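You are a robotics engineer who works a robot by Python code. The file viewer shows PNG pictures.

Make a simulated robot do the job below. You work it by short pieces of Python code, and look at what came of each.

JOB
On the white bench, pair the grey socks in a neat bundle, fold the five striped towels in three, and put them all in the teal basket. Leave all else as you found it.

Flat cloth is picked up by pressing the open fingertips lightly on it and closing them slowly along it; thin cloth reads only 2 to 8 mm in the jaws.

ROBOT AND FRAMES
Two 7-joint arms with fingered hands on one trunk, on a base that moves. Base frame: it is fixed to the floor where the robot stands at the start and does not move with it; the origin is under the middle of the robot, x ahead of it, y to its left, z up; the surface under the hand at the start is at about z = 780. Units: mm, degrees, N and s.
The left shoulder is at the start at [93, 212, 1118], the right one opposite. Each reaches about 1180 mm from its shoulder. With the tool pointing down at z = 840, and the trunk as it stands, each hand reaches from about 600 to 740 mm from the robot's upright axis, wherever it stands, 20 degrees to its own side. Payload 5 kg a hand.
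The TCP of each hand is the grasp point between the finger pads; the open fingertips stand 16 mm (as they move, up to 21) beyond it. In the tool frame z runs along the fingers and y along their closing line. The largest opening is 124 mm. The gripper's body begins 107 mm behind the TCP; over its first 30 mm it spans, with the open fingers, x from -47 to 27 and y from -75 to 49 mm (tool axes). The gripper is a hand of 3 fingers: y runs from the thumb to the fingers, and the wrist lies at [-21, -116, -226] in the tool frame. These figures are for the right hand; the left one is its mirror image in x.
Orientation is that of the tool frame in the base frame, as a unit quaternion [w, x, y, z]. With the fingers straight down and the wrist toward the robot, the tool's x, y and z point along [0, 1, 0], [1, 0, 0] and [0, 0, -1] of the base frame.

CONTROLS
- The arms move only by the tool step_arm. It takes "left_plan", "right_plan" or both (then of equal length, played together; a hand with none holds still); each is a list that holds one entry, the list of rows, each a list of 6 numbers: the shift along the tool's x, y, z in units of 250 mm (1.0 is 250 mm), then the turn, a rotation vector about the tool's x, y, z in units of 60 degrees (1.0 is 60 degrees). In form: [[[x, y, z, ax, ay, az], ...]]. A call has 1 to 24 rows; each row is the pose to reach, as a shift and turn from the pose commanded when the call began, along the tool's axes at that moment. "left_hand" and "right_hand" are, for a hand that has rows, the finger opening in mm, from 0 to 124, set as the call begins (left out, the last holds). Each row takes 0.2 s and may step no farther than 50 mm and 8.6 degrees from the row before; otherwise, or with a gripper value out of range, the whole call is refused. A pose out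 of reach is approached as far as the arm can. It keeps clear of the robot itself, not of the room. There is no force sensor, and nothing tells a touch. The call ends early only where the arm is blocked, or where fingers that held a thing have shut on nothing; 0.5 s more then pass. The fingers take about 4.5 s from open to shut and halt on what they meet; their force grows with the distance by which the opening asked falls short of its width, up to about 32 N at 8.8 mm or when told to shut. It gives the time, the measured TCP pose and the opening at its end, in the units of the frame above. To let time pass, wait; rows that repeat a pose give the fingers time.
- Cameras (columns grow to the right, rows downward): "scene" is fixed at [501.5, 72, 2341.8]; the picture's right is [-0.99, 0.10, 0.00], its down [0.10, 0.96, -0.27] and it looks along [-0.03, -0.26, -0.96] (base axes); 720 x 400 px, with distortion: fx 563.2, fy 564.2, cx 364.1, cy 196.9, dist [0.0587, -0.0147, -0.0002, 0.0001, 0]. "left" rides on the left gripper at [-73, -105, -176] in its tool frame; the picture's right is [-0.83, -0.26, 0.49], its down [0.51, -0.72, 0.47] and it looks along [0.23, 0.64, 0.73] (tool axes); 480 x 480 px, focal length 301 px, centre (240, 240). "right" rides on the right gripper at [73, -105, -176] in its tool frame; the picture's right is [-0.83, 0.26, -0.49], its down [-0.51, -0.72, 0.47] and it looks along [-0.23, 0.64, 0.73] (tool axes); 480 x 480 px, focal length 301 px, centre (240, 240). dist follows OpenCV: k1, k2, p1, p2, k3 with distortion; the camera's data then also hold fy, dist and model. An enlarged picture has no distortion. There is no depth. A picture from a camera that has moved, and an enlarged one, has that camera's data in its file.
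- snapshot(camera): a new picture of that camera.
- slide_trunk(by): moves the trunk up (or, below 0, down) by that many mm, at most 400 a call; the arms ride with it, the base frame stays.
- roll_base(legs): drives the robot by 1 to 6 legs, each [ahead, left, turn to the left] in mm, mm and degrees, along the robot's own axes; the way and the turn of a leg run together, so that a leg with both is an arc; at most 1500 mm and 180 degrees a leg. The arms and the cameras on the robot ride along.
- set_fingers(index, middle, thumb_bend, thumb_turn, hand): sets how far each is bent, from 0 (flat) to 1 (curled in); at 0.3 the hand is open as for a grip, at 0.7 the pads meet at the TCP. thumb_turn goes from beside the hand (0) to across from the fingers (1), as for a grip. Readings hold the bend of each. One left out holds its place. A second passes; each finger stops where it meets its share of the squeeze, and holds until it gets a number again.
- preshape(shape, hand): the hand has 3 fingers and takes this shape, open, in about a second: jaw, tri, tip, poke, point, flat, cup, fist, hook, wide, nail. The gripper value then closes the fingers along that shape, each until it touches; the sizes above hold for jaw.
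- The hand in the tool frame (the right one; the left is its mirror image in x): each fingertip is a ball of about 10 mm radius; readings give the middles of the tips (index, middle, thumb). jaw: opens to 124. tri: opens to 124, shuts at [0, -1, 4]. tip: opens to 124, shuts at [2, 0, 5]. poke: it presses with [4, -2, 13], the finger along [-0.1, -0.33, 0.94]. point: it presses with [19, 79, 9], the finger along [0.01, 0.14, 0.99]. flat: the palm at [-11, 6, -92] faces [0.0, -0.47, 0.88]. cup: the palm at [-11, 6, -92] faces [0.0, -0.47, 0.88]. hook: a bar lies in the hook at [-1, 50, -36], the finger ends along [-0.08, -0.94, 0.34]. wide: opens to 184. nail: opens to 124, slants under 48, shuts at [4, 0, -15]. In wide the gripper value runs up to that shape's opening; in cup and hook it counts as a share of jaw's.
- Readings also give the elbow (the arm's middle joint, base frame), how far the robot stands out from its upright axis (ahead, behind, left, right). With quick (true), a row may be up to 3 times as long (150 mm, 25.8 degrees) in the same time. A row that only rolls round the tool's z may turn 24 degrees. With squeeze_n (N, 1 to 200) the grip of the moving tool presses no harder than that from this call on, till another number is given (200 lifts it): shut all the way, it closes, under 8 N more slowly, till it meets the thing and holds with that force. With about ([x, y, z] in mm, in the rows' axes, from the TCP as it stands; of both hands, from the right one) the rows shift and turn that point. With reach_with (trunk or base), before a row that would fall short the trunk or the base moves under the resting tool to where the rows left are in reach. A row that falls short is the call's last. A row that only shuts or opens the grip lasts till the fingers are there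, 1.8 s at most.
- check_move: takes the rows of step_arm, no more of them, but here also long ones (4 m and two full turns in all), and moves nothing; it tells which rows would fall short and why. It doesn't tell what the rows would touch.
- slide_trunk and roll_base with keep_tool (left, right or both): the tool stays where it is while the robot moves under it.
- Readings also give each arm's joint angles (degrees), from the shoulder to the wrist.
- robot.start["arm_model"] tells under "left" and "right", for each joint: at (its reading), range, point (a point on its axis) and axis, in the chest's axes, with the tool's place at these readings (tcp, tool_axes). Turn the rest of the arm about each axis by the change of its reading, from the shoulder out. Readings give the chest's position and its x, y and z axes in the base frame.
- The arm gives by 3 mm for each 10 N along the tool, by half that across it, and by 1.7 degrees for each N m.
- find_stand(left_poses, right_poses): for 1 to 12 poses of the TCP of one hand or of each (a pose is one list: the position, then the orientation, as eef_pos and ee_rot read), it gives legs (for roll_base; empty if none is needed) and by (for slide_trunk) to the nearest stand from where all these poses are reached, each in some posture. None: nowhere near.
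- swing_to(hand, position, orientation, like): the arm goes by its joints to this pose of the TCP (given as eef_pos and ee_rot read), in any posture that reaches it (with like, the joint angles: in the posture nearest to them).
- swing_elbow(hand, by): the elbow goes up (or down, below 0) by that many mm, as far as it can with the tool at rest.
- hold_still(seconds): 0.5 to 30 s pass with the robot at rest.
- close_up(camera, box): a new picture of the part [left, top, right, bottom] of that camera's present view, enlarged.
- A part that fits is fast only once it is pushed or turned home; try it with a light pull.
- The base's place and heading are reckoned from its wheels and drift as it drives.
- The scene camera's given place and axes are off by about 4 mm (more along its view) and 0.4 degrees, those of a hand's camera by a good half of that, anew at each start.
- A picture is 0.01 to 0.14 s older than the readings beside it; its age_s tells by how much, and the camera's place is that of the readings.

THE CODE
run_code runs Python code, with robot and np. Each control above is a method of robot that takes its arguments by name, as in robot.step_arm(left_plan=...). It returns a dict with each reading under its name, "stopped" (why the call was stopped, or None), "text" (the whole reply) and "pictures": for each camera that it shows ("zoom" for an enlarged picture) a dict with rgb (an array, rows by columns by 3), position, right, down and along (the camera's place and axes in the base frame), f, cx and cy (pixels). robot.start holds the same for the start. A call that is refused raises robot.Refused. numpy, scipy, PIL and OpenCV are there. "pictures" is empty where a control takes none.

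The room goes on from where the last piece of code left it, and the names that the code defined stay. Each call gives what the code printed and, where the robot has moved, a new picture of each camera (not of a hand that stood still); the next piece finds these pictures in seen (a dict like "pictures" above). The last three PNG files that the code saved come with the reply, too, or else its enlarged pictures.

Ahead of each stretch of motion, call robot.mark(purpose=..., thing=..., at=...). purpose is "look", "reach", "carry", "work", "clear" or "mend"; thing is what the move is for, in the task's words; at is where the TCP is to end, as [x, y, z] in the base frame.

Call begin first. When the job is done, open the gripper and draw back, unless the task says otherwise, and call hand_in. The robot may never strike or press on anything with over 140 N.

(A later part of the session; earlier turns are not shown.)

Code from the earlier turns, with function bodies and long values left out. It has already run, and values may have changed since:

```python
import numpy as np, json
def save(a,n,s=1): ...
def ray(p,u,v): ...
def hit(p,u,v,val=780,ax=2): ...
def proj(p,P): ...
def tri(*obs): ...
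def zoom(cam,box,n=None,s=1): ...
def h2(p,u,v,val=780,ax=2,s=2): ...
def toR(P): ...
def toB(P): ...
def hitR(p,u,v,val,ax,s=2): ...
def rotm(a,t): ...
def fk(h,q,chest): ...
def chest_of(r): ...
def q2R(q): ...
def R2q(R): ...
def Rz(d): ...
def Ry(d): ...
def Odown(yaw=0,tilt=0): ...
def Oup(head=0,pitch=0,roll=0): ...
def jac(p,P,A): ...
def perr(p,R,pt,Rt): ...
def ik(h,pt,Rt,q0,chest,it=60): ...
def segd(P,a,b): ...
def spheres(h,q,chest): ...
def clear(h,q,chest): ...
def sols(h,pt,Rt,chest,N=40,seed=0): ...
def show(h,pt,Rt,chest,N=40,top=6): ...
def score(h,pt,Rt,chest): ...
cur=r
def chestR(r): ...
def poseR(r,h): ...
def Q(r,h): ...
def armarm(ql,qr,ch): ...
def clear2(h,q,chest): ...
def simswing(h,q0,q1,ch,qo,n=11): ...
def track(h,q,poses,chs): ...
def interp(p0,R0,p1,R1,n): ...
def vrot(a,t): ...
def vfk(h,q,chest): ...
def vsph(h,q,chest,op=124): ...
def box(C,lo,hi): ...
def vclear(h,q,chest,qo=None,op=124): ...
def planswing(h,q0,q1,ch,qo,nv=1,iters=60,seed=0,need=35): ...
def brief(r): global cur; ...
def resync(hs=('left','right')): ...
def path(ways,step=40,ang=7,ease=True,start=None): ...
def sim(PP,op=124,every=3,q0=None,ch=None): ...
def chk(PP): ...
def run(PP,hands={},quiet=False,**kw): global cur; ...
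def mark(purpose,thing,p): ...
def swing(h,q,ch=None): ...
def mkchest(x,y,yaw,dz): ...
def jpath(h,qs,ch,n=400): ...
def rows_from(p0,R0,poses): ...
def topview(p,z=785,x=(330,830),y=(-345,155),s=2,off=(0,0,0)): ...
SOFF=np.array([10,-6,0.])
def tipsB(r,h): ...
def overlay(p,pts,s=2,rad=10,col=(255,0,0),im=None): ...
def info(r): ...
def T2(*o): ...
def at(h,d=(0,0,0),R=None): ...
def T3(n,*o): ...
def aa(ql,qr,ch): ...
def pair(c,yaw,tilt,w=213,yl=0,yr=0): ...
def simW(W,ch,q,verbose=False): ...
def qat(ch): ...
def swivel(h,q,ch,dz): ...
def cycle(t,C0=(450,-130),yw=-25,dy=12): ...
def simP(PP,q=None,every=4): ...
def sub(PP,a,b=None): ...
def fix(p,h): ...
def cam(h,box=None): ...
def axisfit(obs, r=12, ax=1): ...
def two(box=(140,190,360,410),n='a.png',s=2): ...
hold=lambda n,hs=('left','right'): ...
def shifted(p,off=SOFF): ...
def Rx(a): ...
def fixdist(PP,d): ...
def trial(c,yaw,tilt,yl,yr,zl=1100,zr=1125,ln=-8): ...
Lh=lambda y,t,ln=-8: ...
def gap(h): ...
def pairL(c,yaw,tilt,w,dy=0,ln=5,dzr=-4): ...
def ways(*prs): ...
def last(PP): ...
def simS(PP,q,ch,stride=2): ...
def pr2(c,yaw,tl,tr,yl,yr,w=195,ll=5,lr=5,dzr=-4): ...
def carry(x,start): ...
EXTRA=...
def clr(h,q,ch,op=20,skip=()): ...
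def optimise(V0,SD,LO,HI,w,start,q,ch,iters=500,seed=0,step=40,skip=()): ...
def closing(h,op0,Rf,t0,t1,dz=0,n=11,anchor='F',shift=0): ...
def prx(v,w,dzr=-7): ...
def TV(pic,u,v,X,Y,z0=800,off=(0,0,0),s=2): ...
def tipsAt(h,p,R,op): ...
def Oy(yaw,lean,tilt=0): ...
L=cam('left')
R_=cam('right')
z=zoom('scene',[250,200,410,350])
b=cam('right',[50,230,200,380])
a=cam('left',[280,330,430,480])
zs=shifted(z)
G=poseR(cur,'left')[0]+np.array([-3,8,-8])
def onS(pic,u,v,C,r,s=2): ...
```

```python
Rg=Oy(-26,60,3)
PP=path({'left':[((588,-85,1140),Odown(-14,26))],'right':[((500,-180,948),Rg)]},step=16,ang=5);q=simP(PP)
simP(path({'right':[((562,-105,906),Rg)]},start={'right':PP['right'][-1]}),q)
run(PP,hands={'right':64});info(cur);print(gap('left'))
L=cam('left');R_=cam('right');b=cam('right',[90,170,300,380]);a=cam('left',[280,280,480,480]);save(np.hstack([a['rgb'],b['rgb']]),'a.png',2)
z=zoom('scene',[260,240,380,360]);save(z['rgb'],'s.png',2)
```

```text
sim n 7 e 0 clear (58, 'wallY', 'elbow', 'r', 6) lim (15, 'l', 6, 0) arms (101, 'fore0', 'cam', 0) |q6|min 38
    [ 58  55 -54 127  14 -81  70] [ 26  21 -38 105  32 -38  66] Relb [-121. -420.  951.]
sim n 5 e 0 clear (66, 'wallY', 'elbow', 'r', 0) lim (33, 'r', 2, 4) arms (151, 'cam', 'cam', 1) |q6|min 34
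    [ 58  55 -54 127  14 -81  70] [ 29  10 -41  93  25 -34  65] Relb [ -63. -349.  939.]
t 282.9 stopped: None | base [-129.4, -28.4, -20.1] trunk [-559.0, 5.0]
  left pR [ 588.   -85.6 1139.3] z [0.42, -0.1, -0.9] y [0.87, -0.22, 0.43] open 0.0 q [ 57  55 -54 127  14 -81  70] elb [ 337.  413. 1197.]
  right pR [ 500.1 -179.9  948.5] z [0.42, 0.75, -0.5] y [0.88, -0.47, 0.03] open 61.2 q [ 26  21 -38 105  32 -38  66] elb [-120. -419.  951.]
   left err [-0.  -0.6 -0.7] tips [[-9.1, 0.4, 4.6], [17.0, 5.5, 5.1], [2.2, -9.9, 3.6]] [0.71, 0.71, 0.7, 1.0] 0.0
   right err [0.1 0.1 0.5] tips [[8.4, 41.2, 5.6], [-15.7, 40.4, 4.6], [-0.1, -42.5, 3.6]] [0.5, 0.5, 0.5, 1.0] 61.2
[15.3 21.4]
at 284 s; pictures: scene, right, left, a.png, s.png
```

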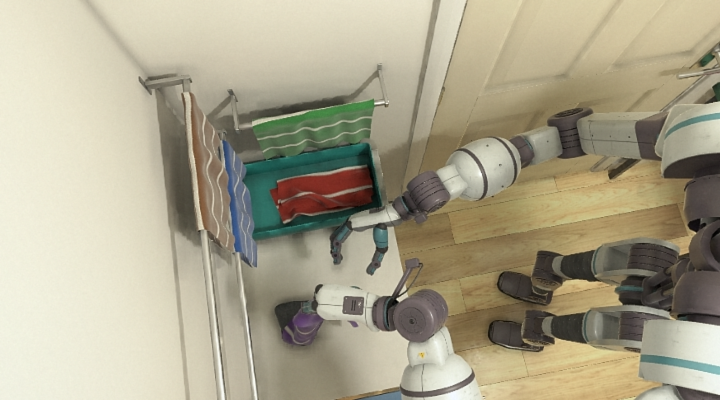

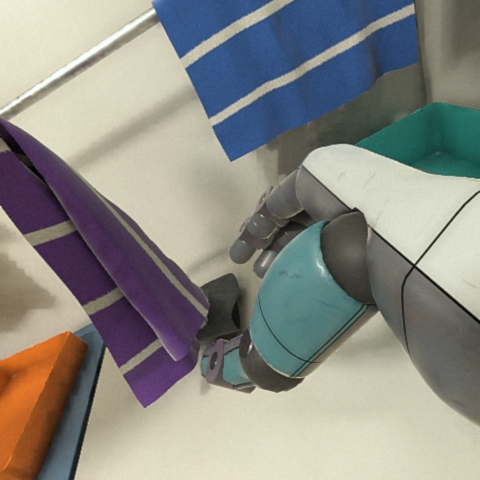

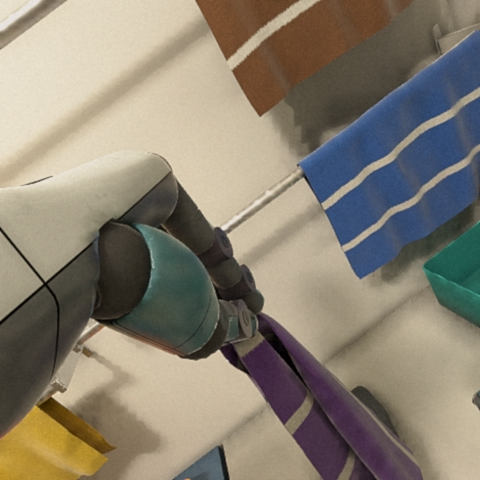

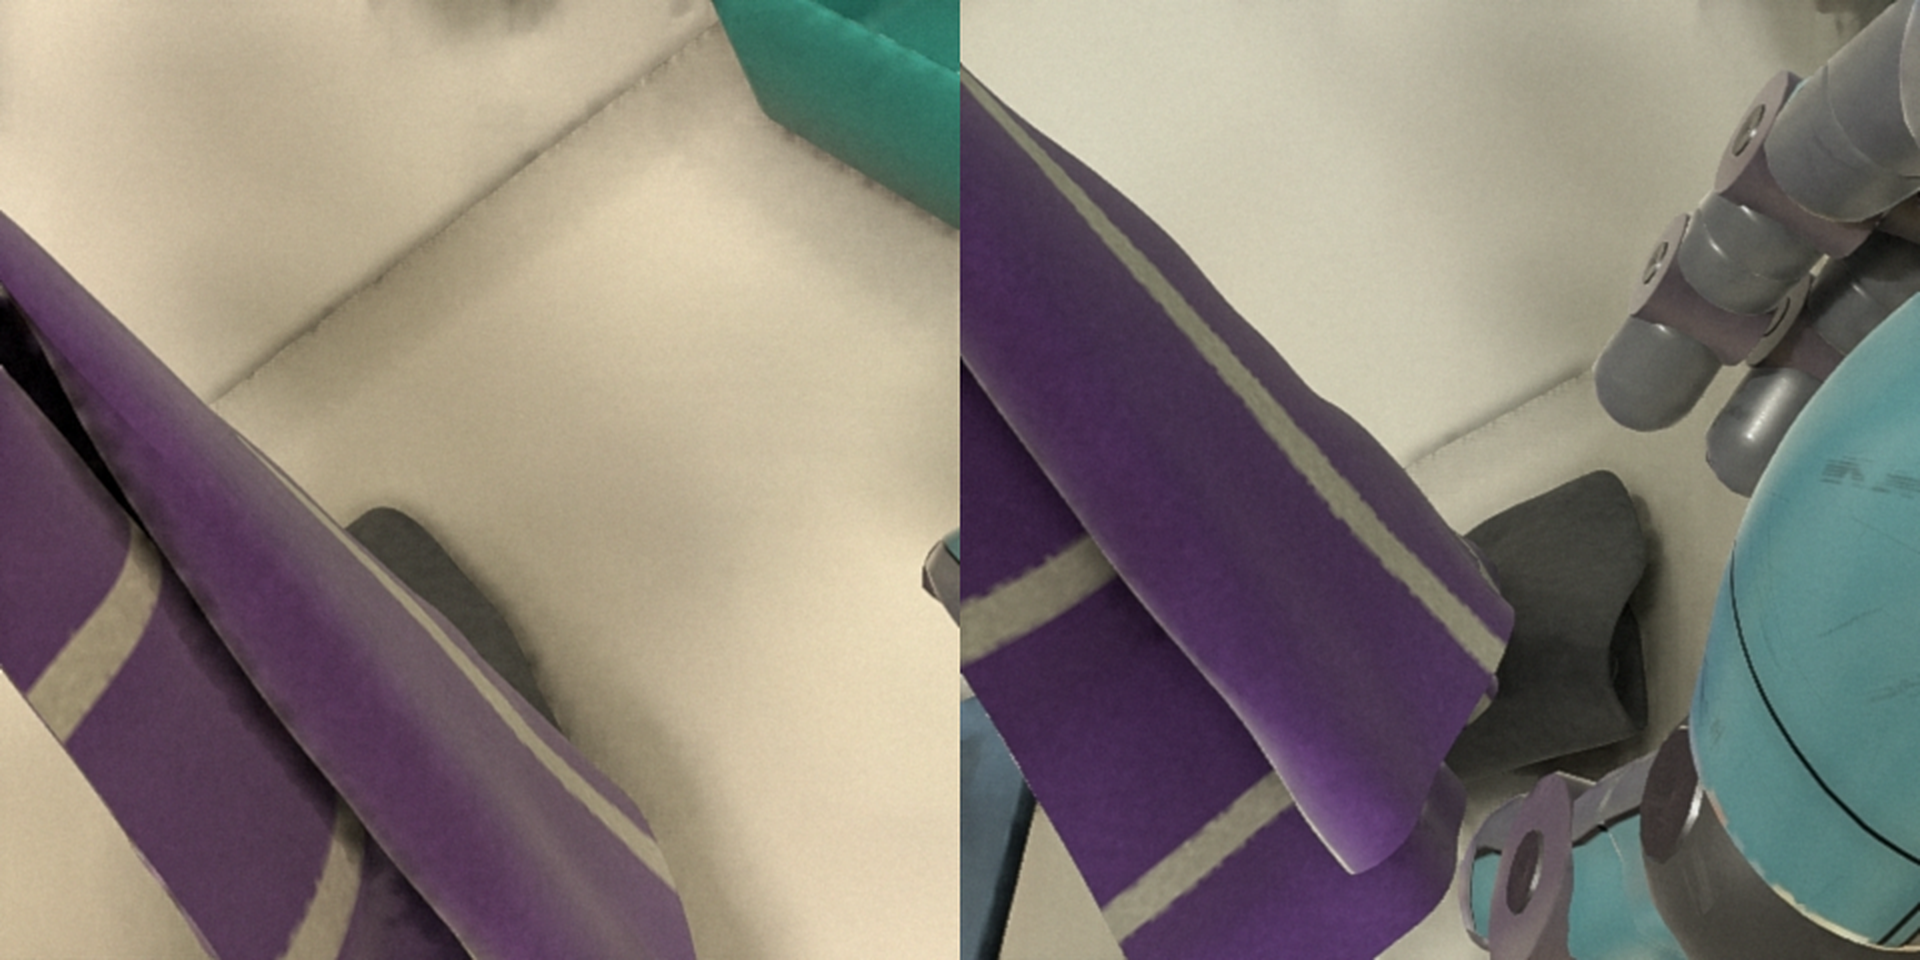

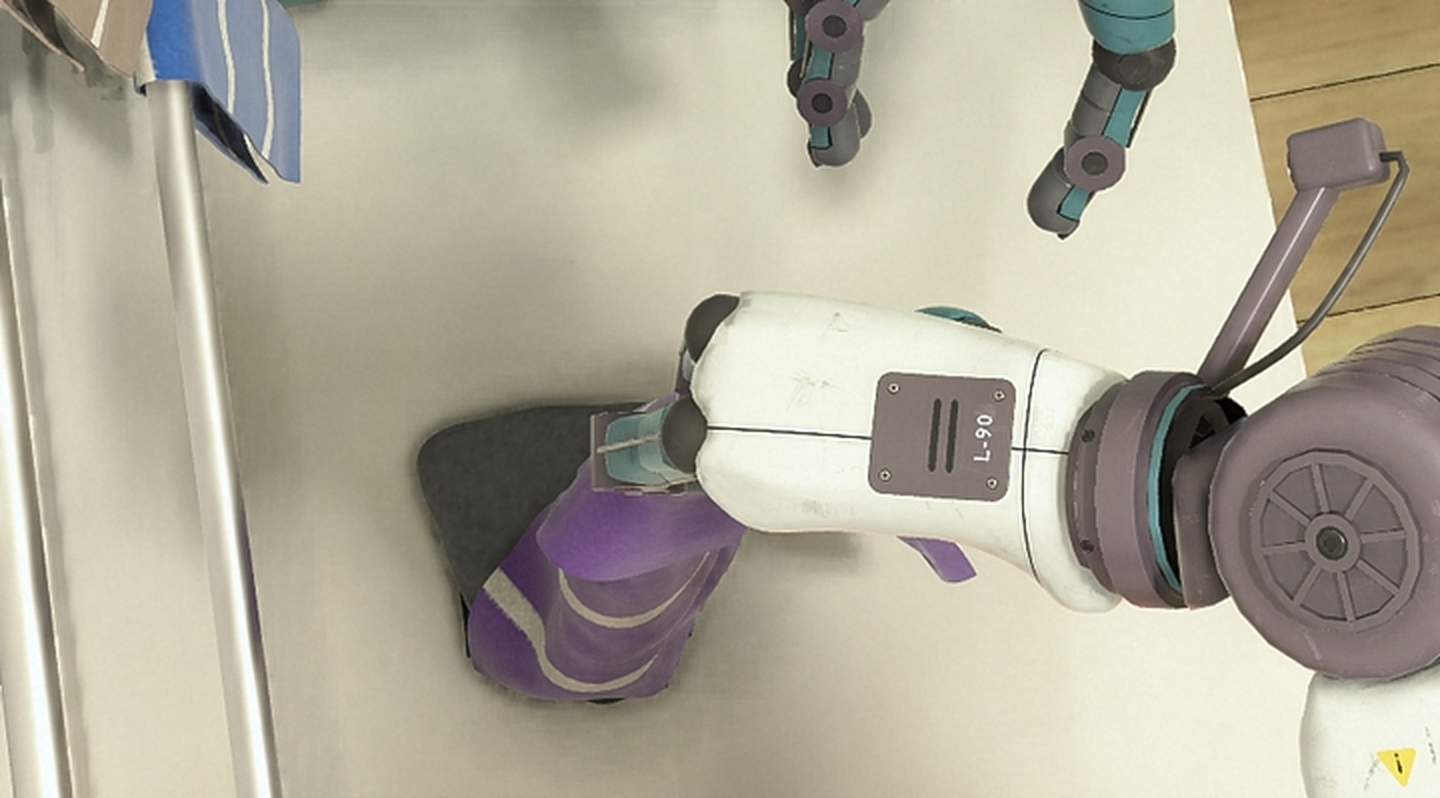

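```python
G=poseR(cur,'left')[0]+np.array([-3,8,-8])
for n,(u,v),r in [('nose',(1352,873),250),('rim',(1410,835),250),('rim2',(1450,750),251),('s2 end',(1500,662),252),('lobe',(1513,612),255)]:
    print(n,onS(b,u-960,v,G,r)[1])
T3('s2 end',(a,668,865),(b,1500-960,662));T3('lobe',(a,640,803),(b,1511-960,607))
for n,(u,v),r in [('s2 end',(668,865),252),('lobe',(640,803),255)]: print(n,'left',onS(a,u,v,poseR(cur,'left')[0],r)[-1])
```

```text
nose [528, -84, 888]
rim [530, -98, 888]
rim2 [550, -106, 884]
s2 end [568, -120, 883]
lobe [585, -123, 880]
s2 end         [ 569.7 -122.2  884.7] [2.8, 2.8]
lobe           [ 581.2 -126.5  886.4] [1.4, 1.4]
s2 end left [569, -124, 891]
lobe left [582, -127, 888]
at 284 s; pictures: none, as the robot has not moved
```

```python
Rg=Oy(-12,62,0);g=np.array((560,-102,910.))
PP=path({'right':[(g-48*Rg[:,2],Rg),(g,Rg)]},step=18);q=simP(PP);print(tipsAt('right',g,Rg,66))
mark('reach','purple striped towel, right edge at a third',g)
run(PP,hands={'right':68});info(cur)
b=cam('right',[120,190,340,410]);a=cam('left',[280,280,480,480]);save(np.hstack([a['rgb'],b['rgb']]),'a.png',2)
```

```text
sim n 9 e 0 clear (8, 'wallY', 'elbow', 'r', 4) lim (40, 'r', 4, 0) arms (157, 'cam', 'cam', 0) |q6|min 29
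    [ 57  55 -54 127  14 -81  70] [ 42  18 -54  85  65 -29  42] Relb [ -11. -440. 1002.]
[[ 603.8 -102.6  915.3]
 [ 601.4 -114.   893.5]
 [ 518.6  -89.8  908.2]]
t 286.1 stopped: None | base [-129.4, -28.4, -20.1] trunk [-559.0, 5.0]
  left pR [ 588.   -85.4 1139.7] z [0.42, -0.1, -0.9] y [0.87, -0.22, 0.43] open 0.0 q [ 57  55 -54 126  14 -81  70] elb [ 337.  413. 1197.]
  right pR [ 560.5 -102.5  910.2] z [0.19, 0.86, -0.47] y [0.98, -0.21, -0.0] open 66.9 q [ 42  18 -54  85  65 -29  42] elb [ -11. -438. 1000.]
   left err [ 0.  -0.4 -0.3] tips [[-9.1, 0.4, 4.6], [17.0, 5.5, 5.1], [2.2, -9.9, 3.6]] [0.71, 0.71, 0.7, 1.0] 0.0
   right err [ 0.5 -0.5  0.2] tips [[8.3, 42.9, 4.2], [-15.9, 42.9, 5.6], [0.4, -44.9, 4.2]] [0.48, 0.48, 0.48, 1.0] 66.9
at 286 s; pictures: scene, right, a.png
```

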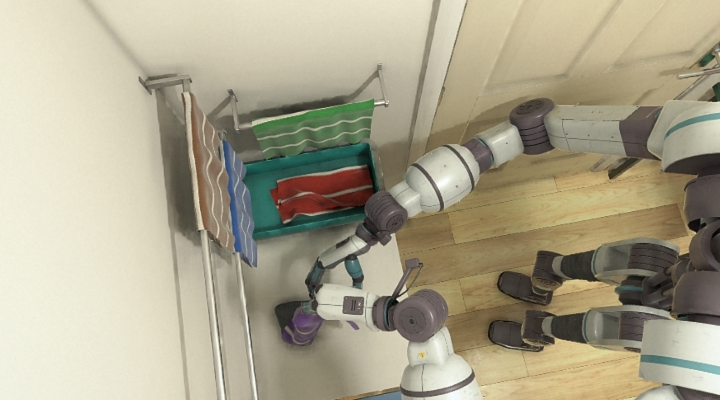

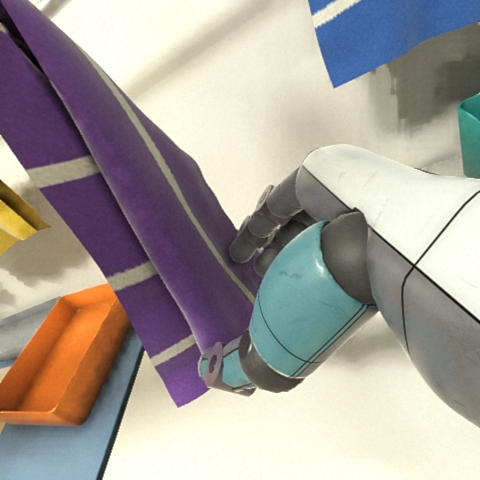

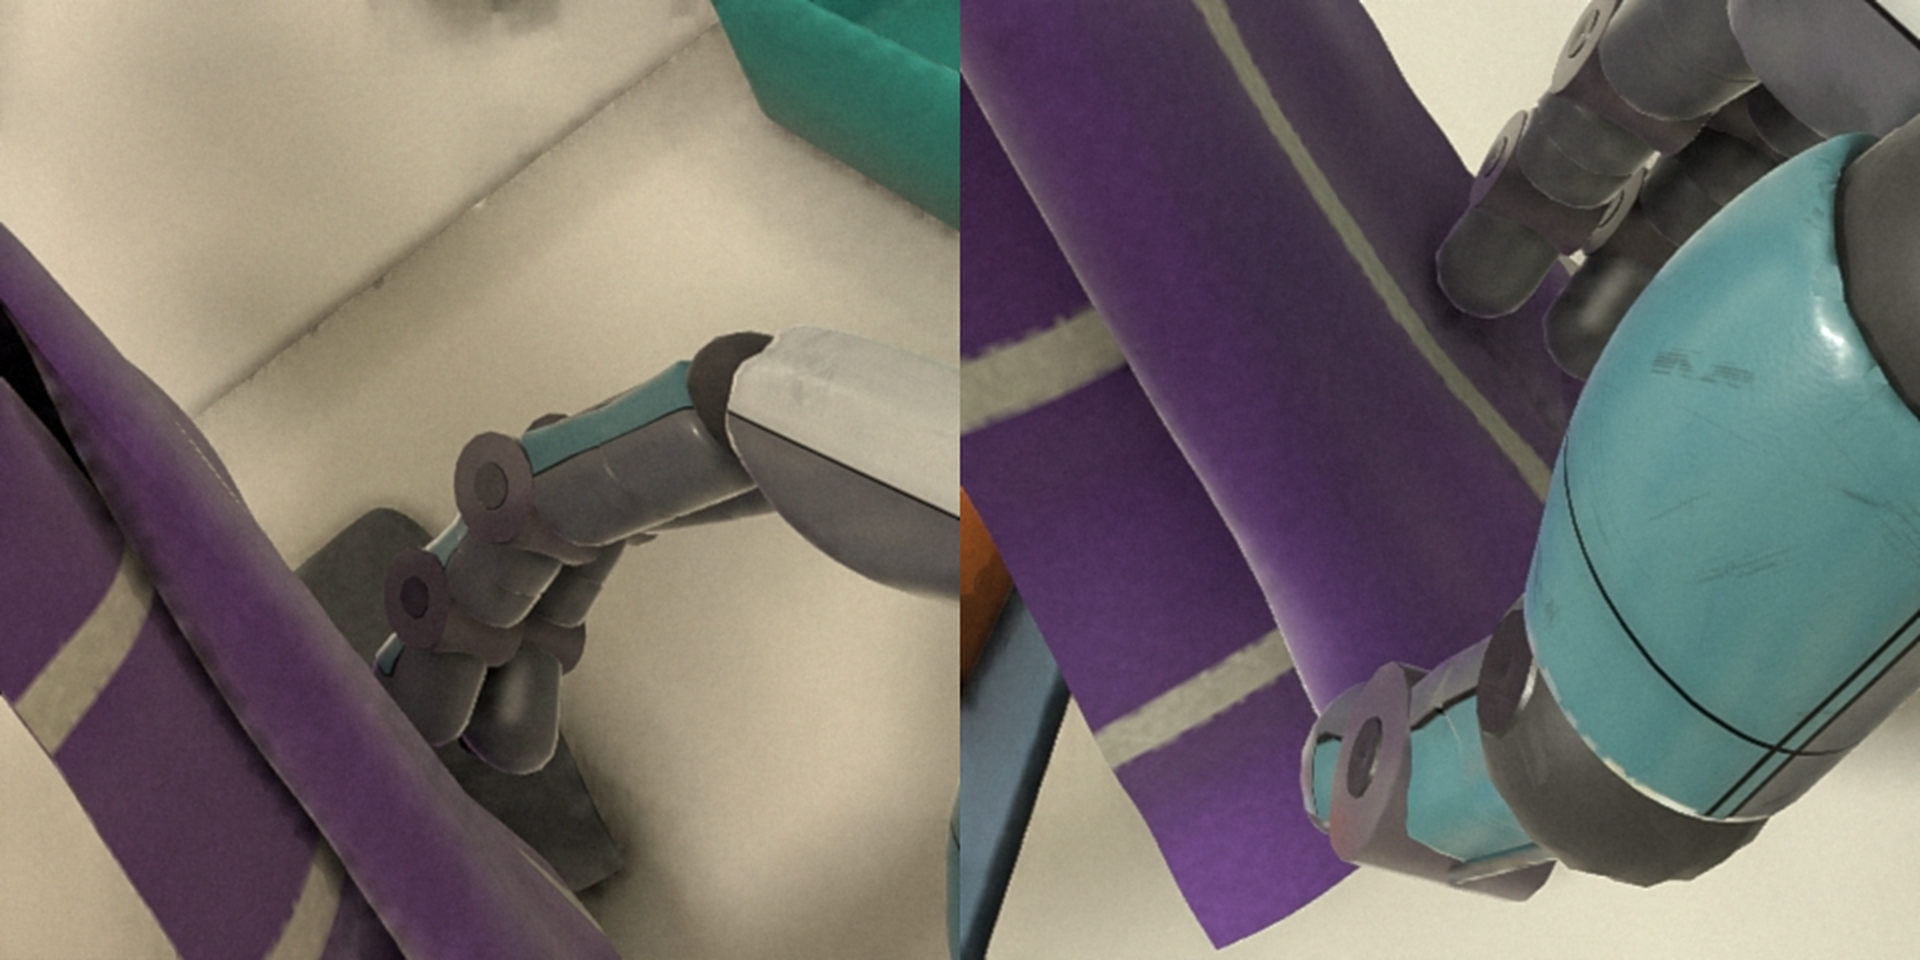

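```python
R2_=Oy(-16,62,0);g2=g+np.array([1,4,0.])
P=interp(g,Rg,g2,R2_,4)
mark('work','purple striped towel',g2)
run({'right':P+[P[-1]]*13},hands={'right':0},squeeze_n=7);info(cur);print(gap('right'),gap('left'))
b=cam('right',[120,190,340,410]);a=cam('left',[280,280,480,480]);save(np.hstack([a['rgb'],b['rgb']]),'a.png',2)
```

```text
t 289.6 stopped: None | base [-129.4, -28.4, -20.1] trunk [-559.0, 5.0]
  left pR [ 588.1  -85.4 1139.8] z [0.42, -0.1, -0.9] y [0.87, -0.22, 0.43] open 0.0 q [ 57  55 -54 126  14 -81  70] elb [ 337.  413. 1197.]
  right pR [561.4 -98.3 910.3] z [0.25, 0.85, -0.47] y [0.96, -0.28, 0.0] open 0.0 q [ 38  16 -51  88  54 -30  50] elb [ -24. -418.  984.]
   left err [ 0.1 -0.4 -0.2] tips [[-8.7, 0.4, 4.3], [17.0, 5.5, 5.1], [2.2, -9.9, 3.6]] [0.71, 0.71, 0.7, 1.0] 0.0
   right err [ 0.4 -0.3  0.3] tips [[9.8, 5.4, 6.1], [-14.9, 4.6, 6.6], [-1.4, -11.4, 4.5]] [0.68, 0.71, 0.7, 1.0] 0.0
[20.3 21. ] [15.  21.4]
at 290 s; pictures: scene, right, a.png
```

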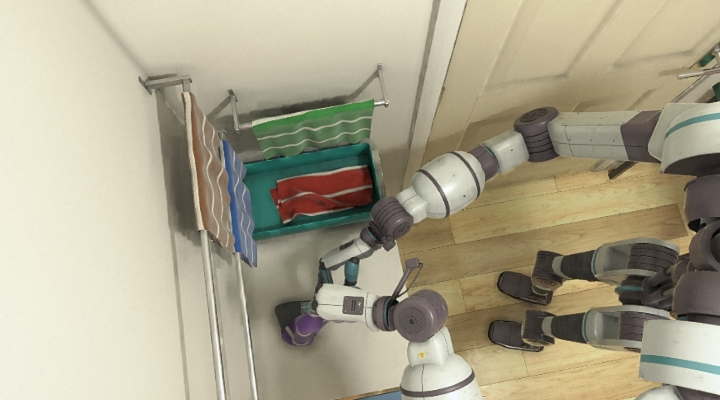

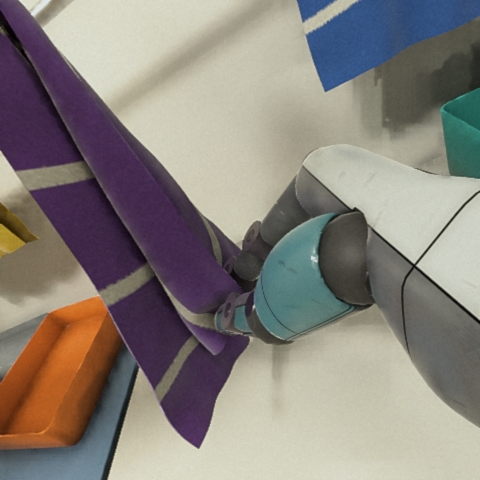

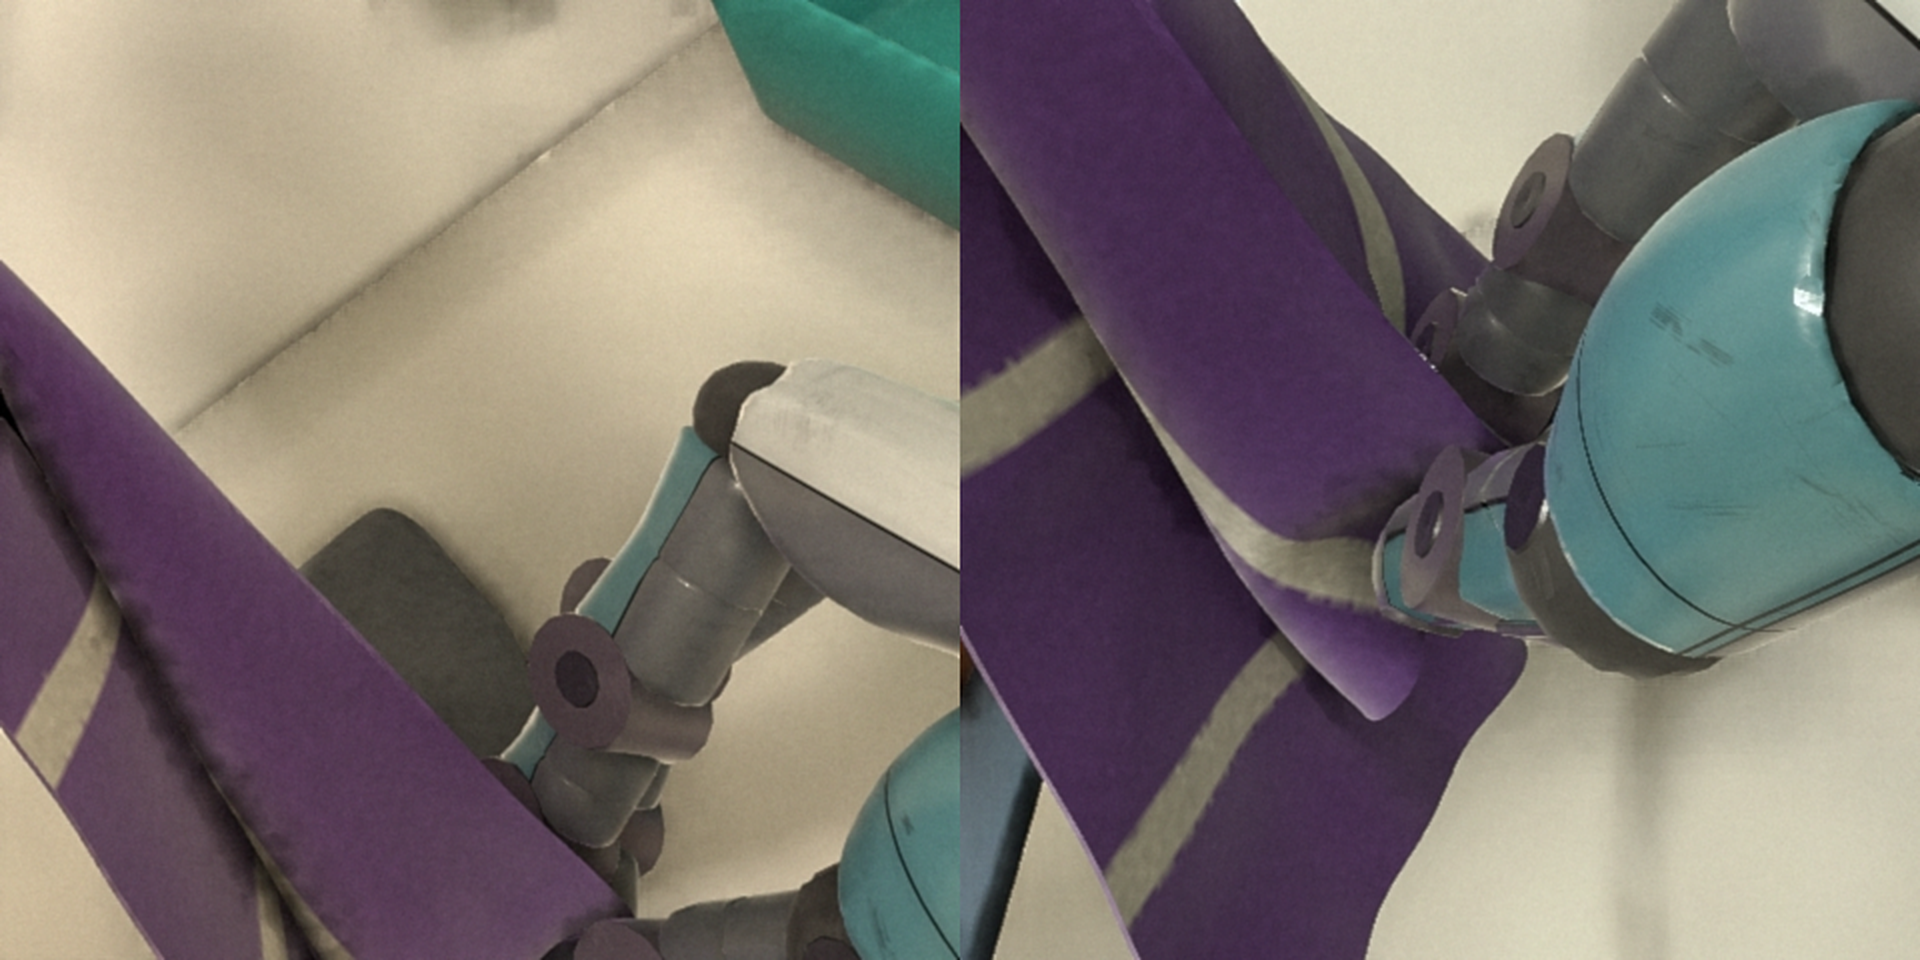

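```python
import inspect
print(brief(cur) if callable(brief) else '')
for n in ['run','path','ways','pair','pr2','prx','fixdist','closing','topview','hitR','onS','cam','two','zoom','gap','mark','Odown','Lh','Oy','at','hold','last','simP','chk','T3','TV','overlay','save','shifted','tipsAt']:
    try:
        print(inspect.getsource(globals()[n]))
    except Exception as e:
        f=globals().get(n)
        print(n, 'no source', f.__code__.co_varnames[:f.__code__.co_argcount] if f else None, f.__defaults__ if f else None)
```

```text
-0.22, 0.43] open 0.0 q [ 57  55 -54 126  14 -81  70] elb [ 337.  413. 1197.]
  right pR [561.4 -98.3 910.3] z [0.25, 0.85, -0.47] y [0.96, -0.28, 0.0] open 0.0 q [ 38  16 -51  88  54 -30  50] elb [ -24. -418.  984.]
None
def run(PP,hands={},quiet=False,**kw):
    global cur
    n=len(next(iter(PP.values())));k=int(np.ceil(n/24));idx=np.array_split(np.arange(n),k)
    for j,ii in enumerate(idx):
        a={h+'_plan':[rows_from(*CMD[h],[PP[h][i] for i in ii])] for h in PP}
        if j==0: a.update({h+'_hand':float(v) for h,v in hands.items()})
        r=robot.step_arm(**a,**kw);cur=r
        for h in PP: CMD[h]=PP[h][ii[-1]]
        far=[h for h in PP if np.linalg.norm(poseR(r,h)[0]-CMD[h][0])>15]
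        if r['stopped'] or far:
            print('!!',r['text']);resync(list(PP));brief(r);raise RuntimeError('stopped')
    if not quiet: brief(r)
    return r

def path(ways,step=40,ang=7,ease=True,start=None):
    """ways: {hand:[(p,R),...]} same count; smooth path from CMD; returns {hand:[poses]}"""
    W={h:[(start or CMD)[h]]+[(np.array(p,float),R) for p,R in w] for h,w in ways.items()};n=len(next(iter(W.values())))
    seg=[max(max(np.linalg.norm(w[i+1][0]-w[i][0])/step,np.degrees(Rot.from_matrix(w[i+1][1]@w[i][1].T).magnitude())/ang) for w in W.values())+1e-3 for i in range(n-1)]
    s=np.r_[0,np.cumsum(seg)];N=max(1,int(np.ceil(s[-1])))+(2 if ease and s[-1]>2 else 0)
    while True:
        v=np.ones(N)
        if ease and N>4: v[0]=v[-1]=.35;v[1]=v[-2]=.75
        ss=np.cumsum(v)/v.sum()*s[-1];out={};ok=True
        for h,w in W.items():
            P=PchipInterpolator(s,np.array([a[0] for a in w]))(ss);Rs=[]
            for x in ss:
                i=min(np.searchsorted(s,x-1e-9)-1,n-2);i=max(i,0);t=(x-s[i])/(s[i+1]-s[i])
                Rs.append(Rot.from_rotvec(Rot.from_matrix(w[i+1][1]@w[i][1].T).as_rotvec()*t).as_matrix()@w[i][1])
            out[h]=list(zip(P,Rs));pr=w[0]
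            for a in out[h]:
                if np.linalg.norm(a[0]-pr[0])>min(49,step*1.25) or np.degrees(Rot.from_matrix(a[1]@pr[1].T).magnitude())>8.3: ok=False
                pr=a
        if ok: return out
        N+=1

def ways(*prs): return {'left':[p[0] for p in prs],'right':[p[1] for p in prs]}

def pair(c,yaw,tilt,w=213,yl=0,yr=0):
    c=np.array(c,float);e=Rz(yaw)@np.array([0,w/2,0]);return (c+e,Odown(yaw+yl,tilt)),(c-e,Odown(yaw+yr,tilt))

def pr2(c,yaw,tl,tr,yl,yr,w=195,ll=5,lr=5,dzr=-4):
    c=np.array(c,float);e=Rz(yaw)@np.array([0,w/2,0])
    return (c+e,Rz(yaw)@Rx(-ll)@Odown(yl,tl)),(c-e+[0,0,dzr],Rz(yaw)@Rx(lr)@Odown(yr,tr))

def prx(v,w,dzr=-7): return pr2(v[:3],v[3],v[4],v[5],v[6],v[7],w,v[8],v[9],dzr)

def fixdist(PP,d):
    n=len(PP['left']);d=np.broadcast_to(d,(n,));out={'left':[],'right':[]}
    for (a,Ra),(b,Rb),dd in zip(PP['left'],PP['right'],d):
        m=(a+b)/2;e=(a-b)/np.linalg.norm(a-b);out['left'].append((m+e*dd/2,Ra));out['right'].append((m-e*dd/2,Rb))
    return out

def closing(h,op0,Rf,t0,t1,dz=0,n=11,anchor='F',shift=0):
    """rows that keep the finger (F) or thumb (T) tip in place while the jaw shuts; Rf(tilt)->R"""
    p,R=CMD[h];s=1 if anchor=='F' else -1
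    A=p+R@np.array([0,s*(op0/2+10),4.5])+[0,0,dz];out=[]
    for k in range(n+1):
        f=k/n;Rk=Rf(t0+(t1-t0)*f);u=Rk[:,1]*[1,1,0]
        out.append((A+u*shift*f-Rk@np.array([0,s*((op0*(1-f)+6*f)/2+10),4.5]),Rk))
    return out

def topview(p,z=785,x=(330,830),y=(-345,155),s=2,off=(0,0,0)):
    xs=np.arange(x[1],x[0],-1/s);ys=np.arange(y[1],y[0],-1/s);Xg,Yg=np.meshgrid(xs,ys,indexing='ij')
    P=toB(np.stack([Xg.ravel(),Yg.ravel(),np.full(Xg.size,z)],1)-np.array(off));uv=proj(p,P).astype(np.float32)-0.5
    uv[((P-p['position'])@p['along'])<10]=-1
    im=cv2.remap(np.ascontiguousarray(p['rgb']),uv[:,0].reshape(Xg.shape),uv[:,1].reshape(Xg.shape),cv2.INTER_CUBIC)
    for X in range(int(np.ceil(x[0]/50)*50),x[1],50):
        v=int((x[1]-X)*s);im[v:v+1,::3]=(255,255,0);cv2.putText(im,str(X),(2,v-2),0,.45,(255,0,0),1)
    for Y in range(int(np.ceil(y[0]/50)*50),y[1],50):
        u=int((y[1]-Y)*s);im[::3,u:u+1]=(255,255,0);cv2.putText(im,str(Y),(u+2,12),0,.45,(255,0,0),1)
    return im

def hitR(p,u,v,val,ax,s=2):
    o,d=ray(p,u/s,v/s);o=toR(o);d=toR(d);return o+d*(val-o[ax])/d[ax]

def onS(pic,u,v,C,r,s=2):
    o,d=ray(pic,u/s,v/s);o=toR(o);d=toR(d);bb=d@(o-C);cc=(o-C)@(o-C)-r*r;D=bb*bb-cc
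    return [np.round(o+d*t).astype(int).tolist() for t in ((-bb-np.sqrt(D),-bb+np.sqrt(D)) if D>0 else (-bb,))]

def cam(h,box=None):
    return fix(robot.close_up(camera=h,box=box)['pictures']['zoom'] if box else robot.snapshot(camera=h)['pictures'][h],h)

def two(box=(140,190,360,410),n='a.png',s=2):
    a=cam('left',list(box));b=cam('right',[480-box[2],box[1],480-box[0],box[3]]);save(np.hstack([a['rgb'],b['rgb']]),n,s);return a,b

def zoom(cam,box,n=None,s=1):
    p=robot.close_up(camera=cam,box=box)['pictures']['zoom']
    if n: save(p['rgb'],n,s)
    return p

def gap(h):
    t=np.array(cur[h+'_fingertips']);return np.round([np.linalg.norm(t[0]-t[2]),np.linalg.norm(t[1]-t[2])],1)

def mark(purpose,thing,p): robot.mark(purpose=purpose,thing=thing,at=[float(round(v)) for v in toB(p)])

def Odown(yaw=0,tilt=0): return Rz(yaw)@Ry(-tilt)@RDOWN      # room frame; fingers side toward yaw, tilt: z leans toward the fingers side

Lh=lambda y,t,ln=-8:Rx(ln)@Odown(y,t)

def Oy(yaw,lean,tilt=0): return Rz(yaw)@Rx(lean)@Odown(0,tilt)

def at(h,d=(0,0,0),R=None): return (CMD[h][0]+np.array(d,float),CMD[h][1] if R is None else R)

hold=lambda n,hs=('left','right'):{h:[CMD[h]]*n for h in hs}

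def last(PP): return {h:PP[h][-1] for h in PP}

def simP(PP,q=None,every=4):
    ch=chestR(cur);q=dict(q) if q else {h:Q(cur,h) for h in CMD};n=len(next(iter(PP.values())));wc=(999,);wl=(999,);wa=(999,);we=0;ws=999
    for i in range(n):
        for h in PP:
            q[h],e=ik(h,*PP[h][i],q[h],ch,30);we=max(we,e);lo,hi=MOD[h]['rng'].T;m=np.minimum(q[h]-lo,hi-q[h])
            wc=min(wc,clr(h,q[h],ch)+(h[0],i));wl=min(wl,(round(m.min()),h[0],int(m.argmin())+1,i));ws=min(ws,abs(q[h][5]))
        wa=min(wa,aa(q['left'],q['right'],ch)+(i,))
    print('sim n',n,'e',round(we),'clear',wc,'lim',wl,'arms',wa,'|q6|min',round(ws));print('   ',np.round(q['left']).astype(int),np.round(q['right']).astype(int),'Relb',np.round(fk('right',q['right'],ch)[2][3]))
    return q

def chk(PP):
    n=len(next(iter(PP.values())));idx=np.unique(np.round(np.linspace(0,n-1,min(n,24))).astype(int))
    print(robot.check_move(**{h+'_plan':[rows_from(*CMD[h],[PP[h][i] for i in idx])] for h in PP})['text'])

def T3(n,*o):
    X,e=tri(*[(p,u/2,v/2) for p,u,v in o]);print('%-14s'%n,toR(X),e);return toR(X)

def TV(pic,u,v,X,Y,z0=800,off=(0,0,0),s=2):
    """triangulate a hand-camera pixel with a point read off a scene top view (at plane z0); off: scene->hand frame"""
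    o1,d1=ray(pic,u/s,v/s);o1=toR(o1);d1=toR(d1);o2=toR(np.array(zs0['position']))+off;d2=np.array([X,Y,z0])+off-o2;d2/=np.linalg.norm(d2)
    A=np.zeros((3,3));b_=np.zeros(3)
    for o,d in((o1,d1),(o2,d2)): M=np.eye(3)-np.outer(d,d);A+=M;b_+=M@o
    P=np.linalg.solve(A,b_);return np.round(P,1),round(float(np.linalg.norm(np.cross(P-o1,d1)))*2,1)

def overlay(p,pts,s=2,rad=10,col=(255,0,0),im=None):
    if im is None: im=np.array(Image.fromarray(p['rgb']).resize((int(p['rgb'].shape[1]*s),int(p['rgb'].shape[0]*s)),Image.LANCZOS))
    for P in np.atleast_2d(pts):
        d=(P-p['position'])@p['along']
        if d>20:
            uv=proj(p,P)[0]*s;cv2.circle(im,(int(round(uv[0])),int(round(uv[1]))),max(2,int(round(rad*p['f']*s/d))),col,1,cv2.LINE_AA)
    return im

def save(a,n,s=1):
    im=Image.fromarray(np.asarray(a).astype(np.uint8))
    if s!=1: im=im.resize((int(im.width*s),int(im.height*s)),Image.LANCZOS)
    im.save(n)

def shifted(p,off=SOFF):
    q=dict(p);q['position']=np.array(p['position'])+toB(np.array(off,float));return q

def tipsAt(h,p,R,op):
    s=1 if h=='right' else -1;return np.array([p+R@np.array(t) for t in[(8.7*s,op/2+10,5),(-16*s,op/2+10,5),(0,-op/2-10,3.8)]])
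at 290 s; pictures: none, as the robot has not moved
```

```python
z=zoom('scene',[230,120,480,400],'s.png',1)
print(z['rgb'].shape)
a=cam('left');b=cam('right');save(np.hstack([a['rgb'],b['rgb']]),'a.png',2)
brief(cur);print(gap('left'),gap('right'));print(SOFF)
```

```text
(399, 720, 3)
t 289.6 stopped: None | base [-129.4, -28.4, -20.1] trunk [-559.0, 5.0]
  left pR [ 588.1  -85.4 1139.8] z [0.42, -0.1, -0.9] y [0.87, -0.22, 0.43] open 0.0 q [ 57  55 -54 126  14 -81  70] elb [ 337.  413. 1197.]
  right pR [561.4 -98.3 910.3] z [0.25, 0.85, -0.47] y [0.96, -0.28, 0.0] open 0.0 q [ 38  16 -51  88  54 -30  50] elb [ -24. -418.  984.]
[15.  21.4] [20.3 21. ]
[10. -6.  0.]
at 290 s; pictures: s.png, a.png
```

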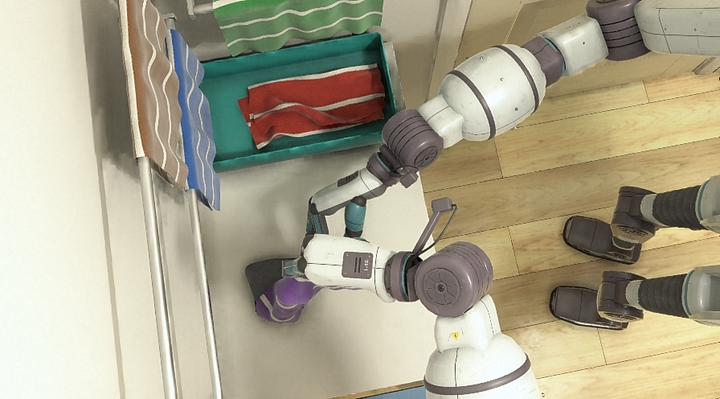

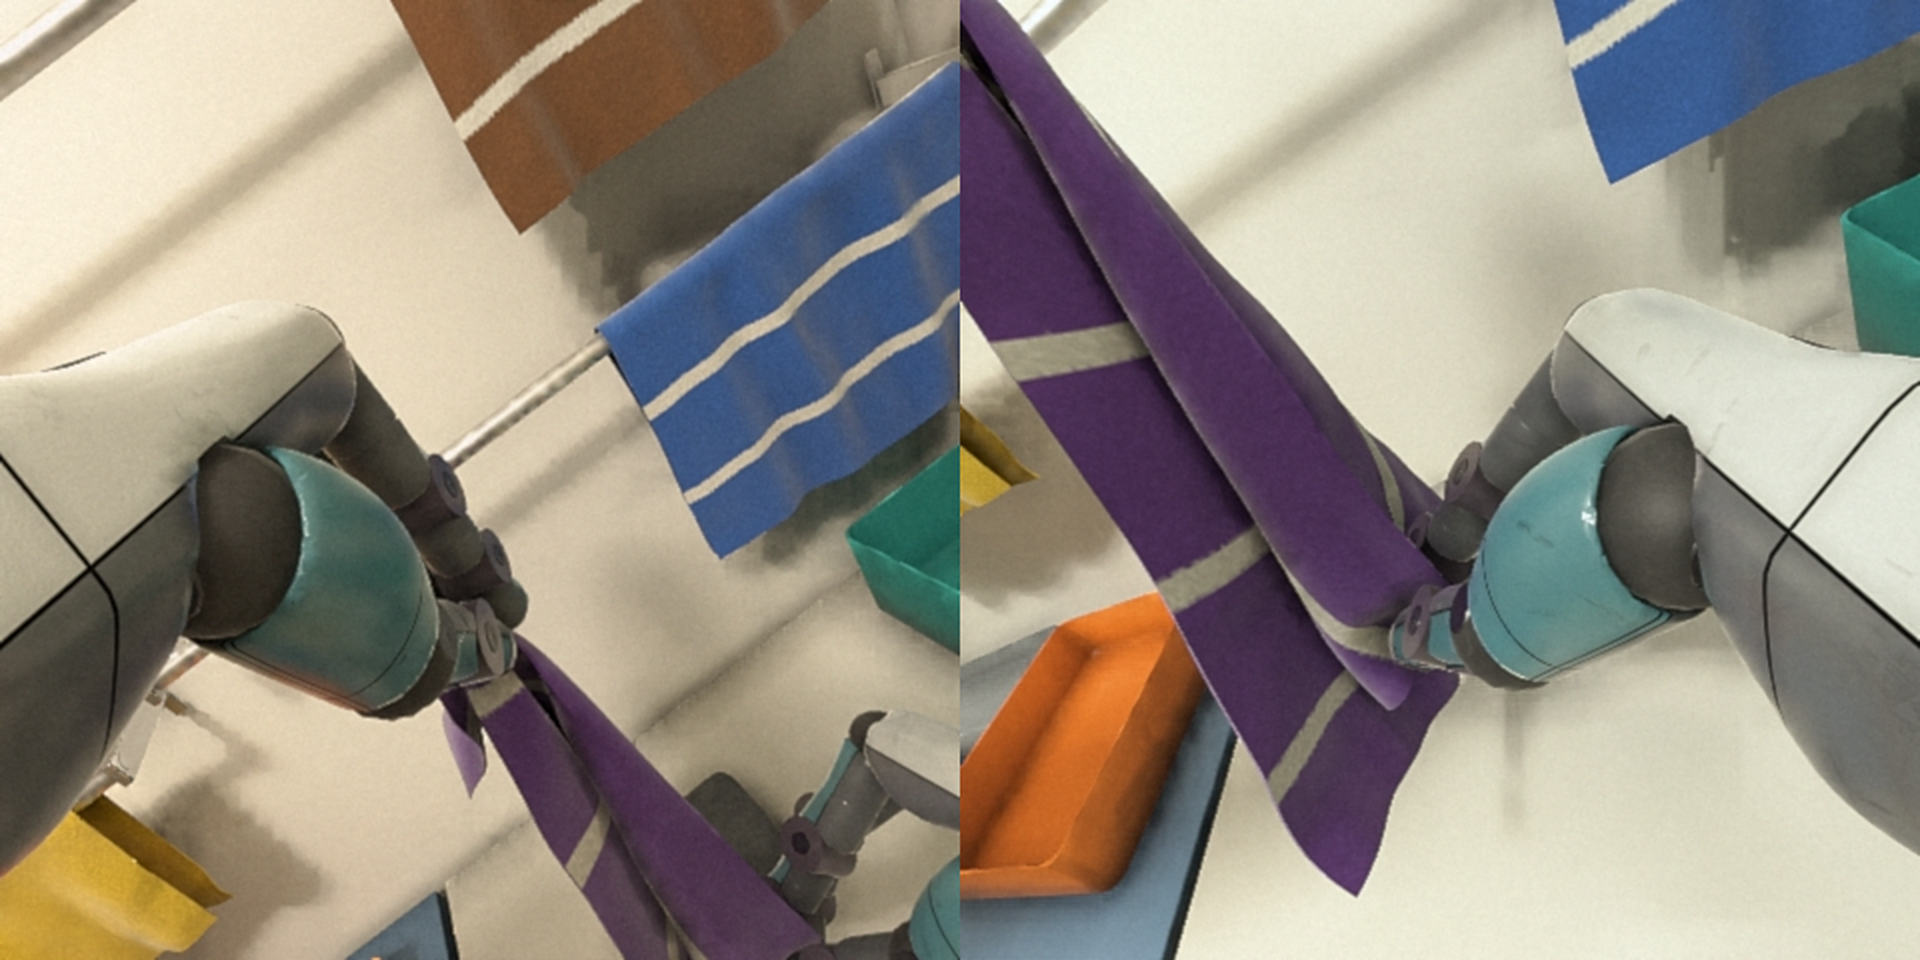

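```python
W={'left':[((588,-50,1160),Lh(-12,24,-4)),((587,-5,1150),Lh(-10,20,-6)),((585,24,1122),Lh(-8,14,-8))],
   'right':[((568,-165,965),Oy(-16,45,4)),((578,-200,1050),Oy(-14,24,10)),((585,-192,1115),Oy(-12,8,14))]}
PP=path(W,step=32,ang=6)
n=len(PP['left']);PP=fixdist(PP,np.linspace(230,216,n))
for i in range(0,n,2): print(np.round(PP['left'][i][0]),np.round(PP['right'][i][0]))
q=simP(PP);print(EXTRA)
```

```text
[ 588.  -81. 1143.] [ 562. -107.  916.]
[ 588.  -63. 1156.] [ 566. -147.  946.]
[ 588.  -39. 1160.] [ 570. -177.  982.]
[ 587.  -16. 1155.] [ 575. -197. 1026.]
[ 587.    6. 1145.] [ 580. -201. 1069.]
[ 585.   21. 1126.] [ 584. -195. 1107.]
sim n 12 e 0 clear (-1, 'wallY', 'elbow', 'r', 8) lim (15, 'l', 4, 3) arms (62, 'cam', 'cam', 11) |q6|min 32
    [ 51  70 -47 128  31 -73  76] [ 64  16 -57 103  21 -80  56] Relb [ 106. -473. 1126.]
{'green': ((398, -482, 1048), (660, -445, 1248)), 'blue': ((722, -478, 948), (765, -208, 1135)), 'brown': ((722, -478, 1195), (765, -208, 1400))}
at 290 s; pictures: none, as the robot has not moved
```

```python
for yr,ln,tr in[(-25,8,14),(-25,14,14),(-20,0,14),(-25,0,20),(-30,5,10),(-22,8,26)]:
    W={'left':[((588,-42,1160),Lh(-12,24,-4)),((587,5,1150),Lh(-10,20,-6)),((585,32,1118),Lh(-8,14,-8))],
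   'right':[((568,-157,965),Oy(-20,42,4)),((578,-190,1045),Oy(yr,ln+14,tr-4)),((585,-184,1111),Oy(yr,ln,tr))]}
    PP=path(W,step=32,ang=6);n=len(PP['left']);PP=fixdist(PP,np.linspace(230,216,n));print(yr,ln,tr);q=simP(PP)
```

```text
-25 8 14
sim n 12 e 0 clear (37, 'frame', 'elbow', 'r', 10) lim (14, 'l', 4, 6) arms (44, 'cam', 'cam', 11) |q6|min 32
    [ 51  71 -47 128  31 -71  76] [ 61  10 -55 102   9 -91  63] Relb [ 121. -425. 1101.]
-25 14 14
sim n 11 e 0 clear (40, 'frame', 'elbow', 'r', 10) lim (14, 'l', 4, 6) arms (54, 'cam', 'cam', 10) |q6|min 32
    [ 51  71 -47 128  31 -71  76] [ 58  11 -53 104  10 -87  65] Relb [ 106. -428. 1086.]
-20 0 14
sim n 13 e 0 clear (25, 'frame', 'elbow', 'r', 11) lim (14, 'l', 4, 7) arms (36, 'cam', 'cam', 12) |q6|min 32
    [ 51  71 -47 128  31 -71  76] [ 64  10 -59 101  12 -92  57] Relb [ 133. -434. 1125.]
-25 0 20
sim n 14 e 0 clear (45, 'frame', 'elbow', 'r', 12) lim (14, 'l', 4, 8) arms (27, 'cam', 'cam', 13) |q6|min 32
    [ 51  71 -47 128  31 -71  76] [ 61   9 -59 102   1 -93  60] Relb [ 127. -415. 1101.]
-30 5 10
sim n 13 e 0 clear (43, 'frame', 'elbow', 'r', 10) lim (14, 'l', 4, 7) arms (50, 'cam', 'cam', 12) |q6|min 32
    [ 51  71 -47 128  31 -71  76] [ 63   8 -56  99  11 -98  65] Relb [ 141. -413. 1118.]
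-22 8 26
sim n 13 e 0 clear (46, 'wallY', 'elbow', 'r', 4) lim (14, 'l', 4, 7) arms (35, 'cam', 'cam', 12) |q6|min 32
    [ 51  71 -47 128  31 -71  76] [ 54  10 -55 107  -5 -84  61] Relb [  90. -417. 1062.]
at 290 s; pictures: none, as the robot has not moved
```

```python
W={'left':[((588,-42,1160),Lh(-12,24,-4)),((587,5,1152),Lh(-10,20,-6)),((585,32,1124),Lh(-8,14,-8))],
   'right':[((568,-157,965),Oy(-20,42,4)),((578,-190,1047),Oy(-24,28,10)),((585,-184,1117),Oy(-23,12,14))]}
PP=path(W,step=28,ang=5.5);n=len(PP['left']);PP=fixdist(PP,np.linspace(230,216,n));q=simP(PP)
mark('work','purple striped towel',(585,-76,1120))
run(PP,hands={'left':0,'right':0},squeeze_n=13)
print(gap('left'),gap('right'))
a=cam('left');b=cam('right');save(np.hstack([a['rgb'],b['rgb']]),'a.png',2)
z=zoom('scene',[240,200,440,400],'s.png',1)
```

```text
sim n 13 e 0 clear (33, 'frame', 'elbow', 'r', 12) lim (14, 'l', 4, 7) arms (53, 'cam', 'cam', 12) |q6|min 32
    [ 51  72 -47 128  31 -72  76] [ 60  11 -54 104  12 -87  63] Relb [ 111. -433. 1096.]
t 293.5 stopped: None | base [-129.4, -28.3, -20.1] trunk [-559.0, 5.0]
  left pR [ 584.7   31.1 1123.8] z [0.24, -0.17, -0.96] y [0.96, -0.1, 0.26] open 0.0 q [ 51  71 -47 128  32 -72  76] elb [ 275.  517. 1262.]
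  right pR [ 585.1 -183.4 1117.1] z [0.3, 0.09, -0.95] y [0.87, -0.42, 0.24] open 0.0 q [ 60  11 -54 104  12 -87  63] elb [ 111. -434. 1097.]
[15.  21.4] [19.3 20.8]
at 295 s; pictures: scene, right, left, a.png, s.png
```

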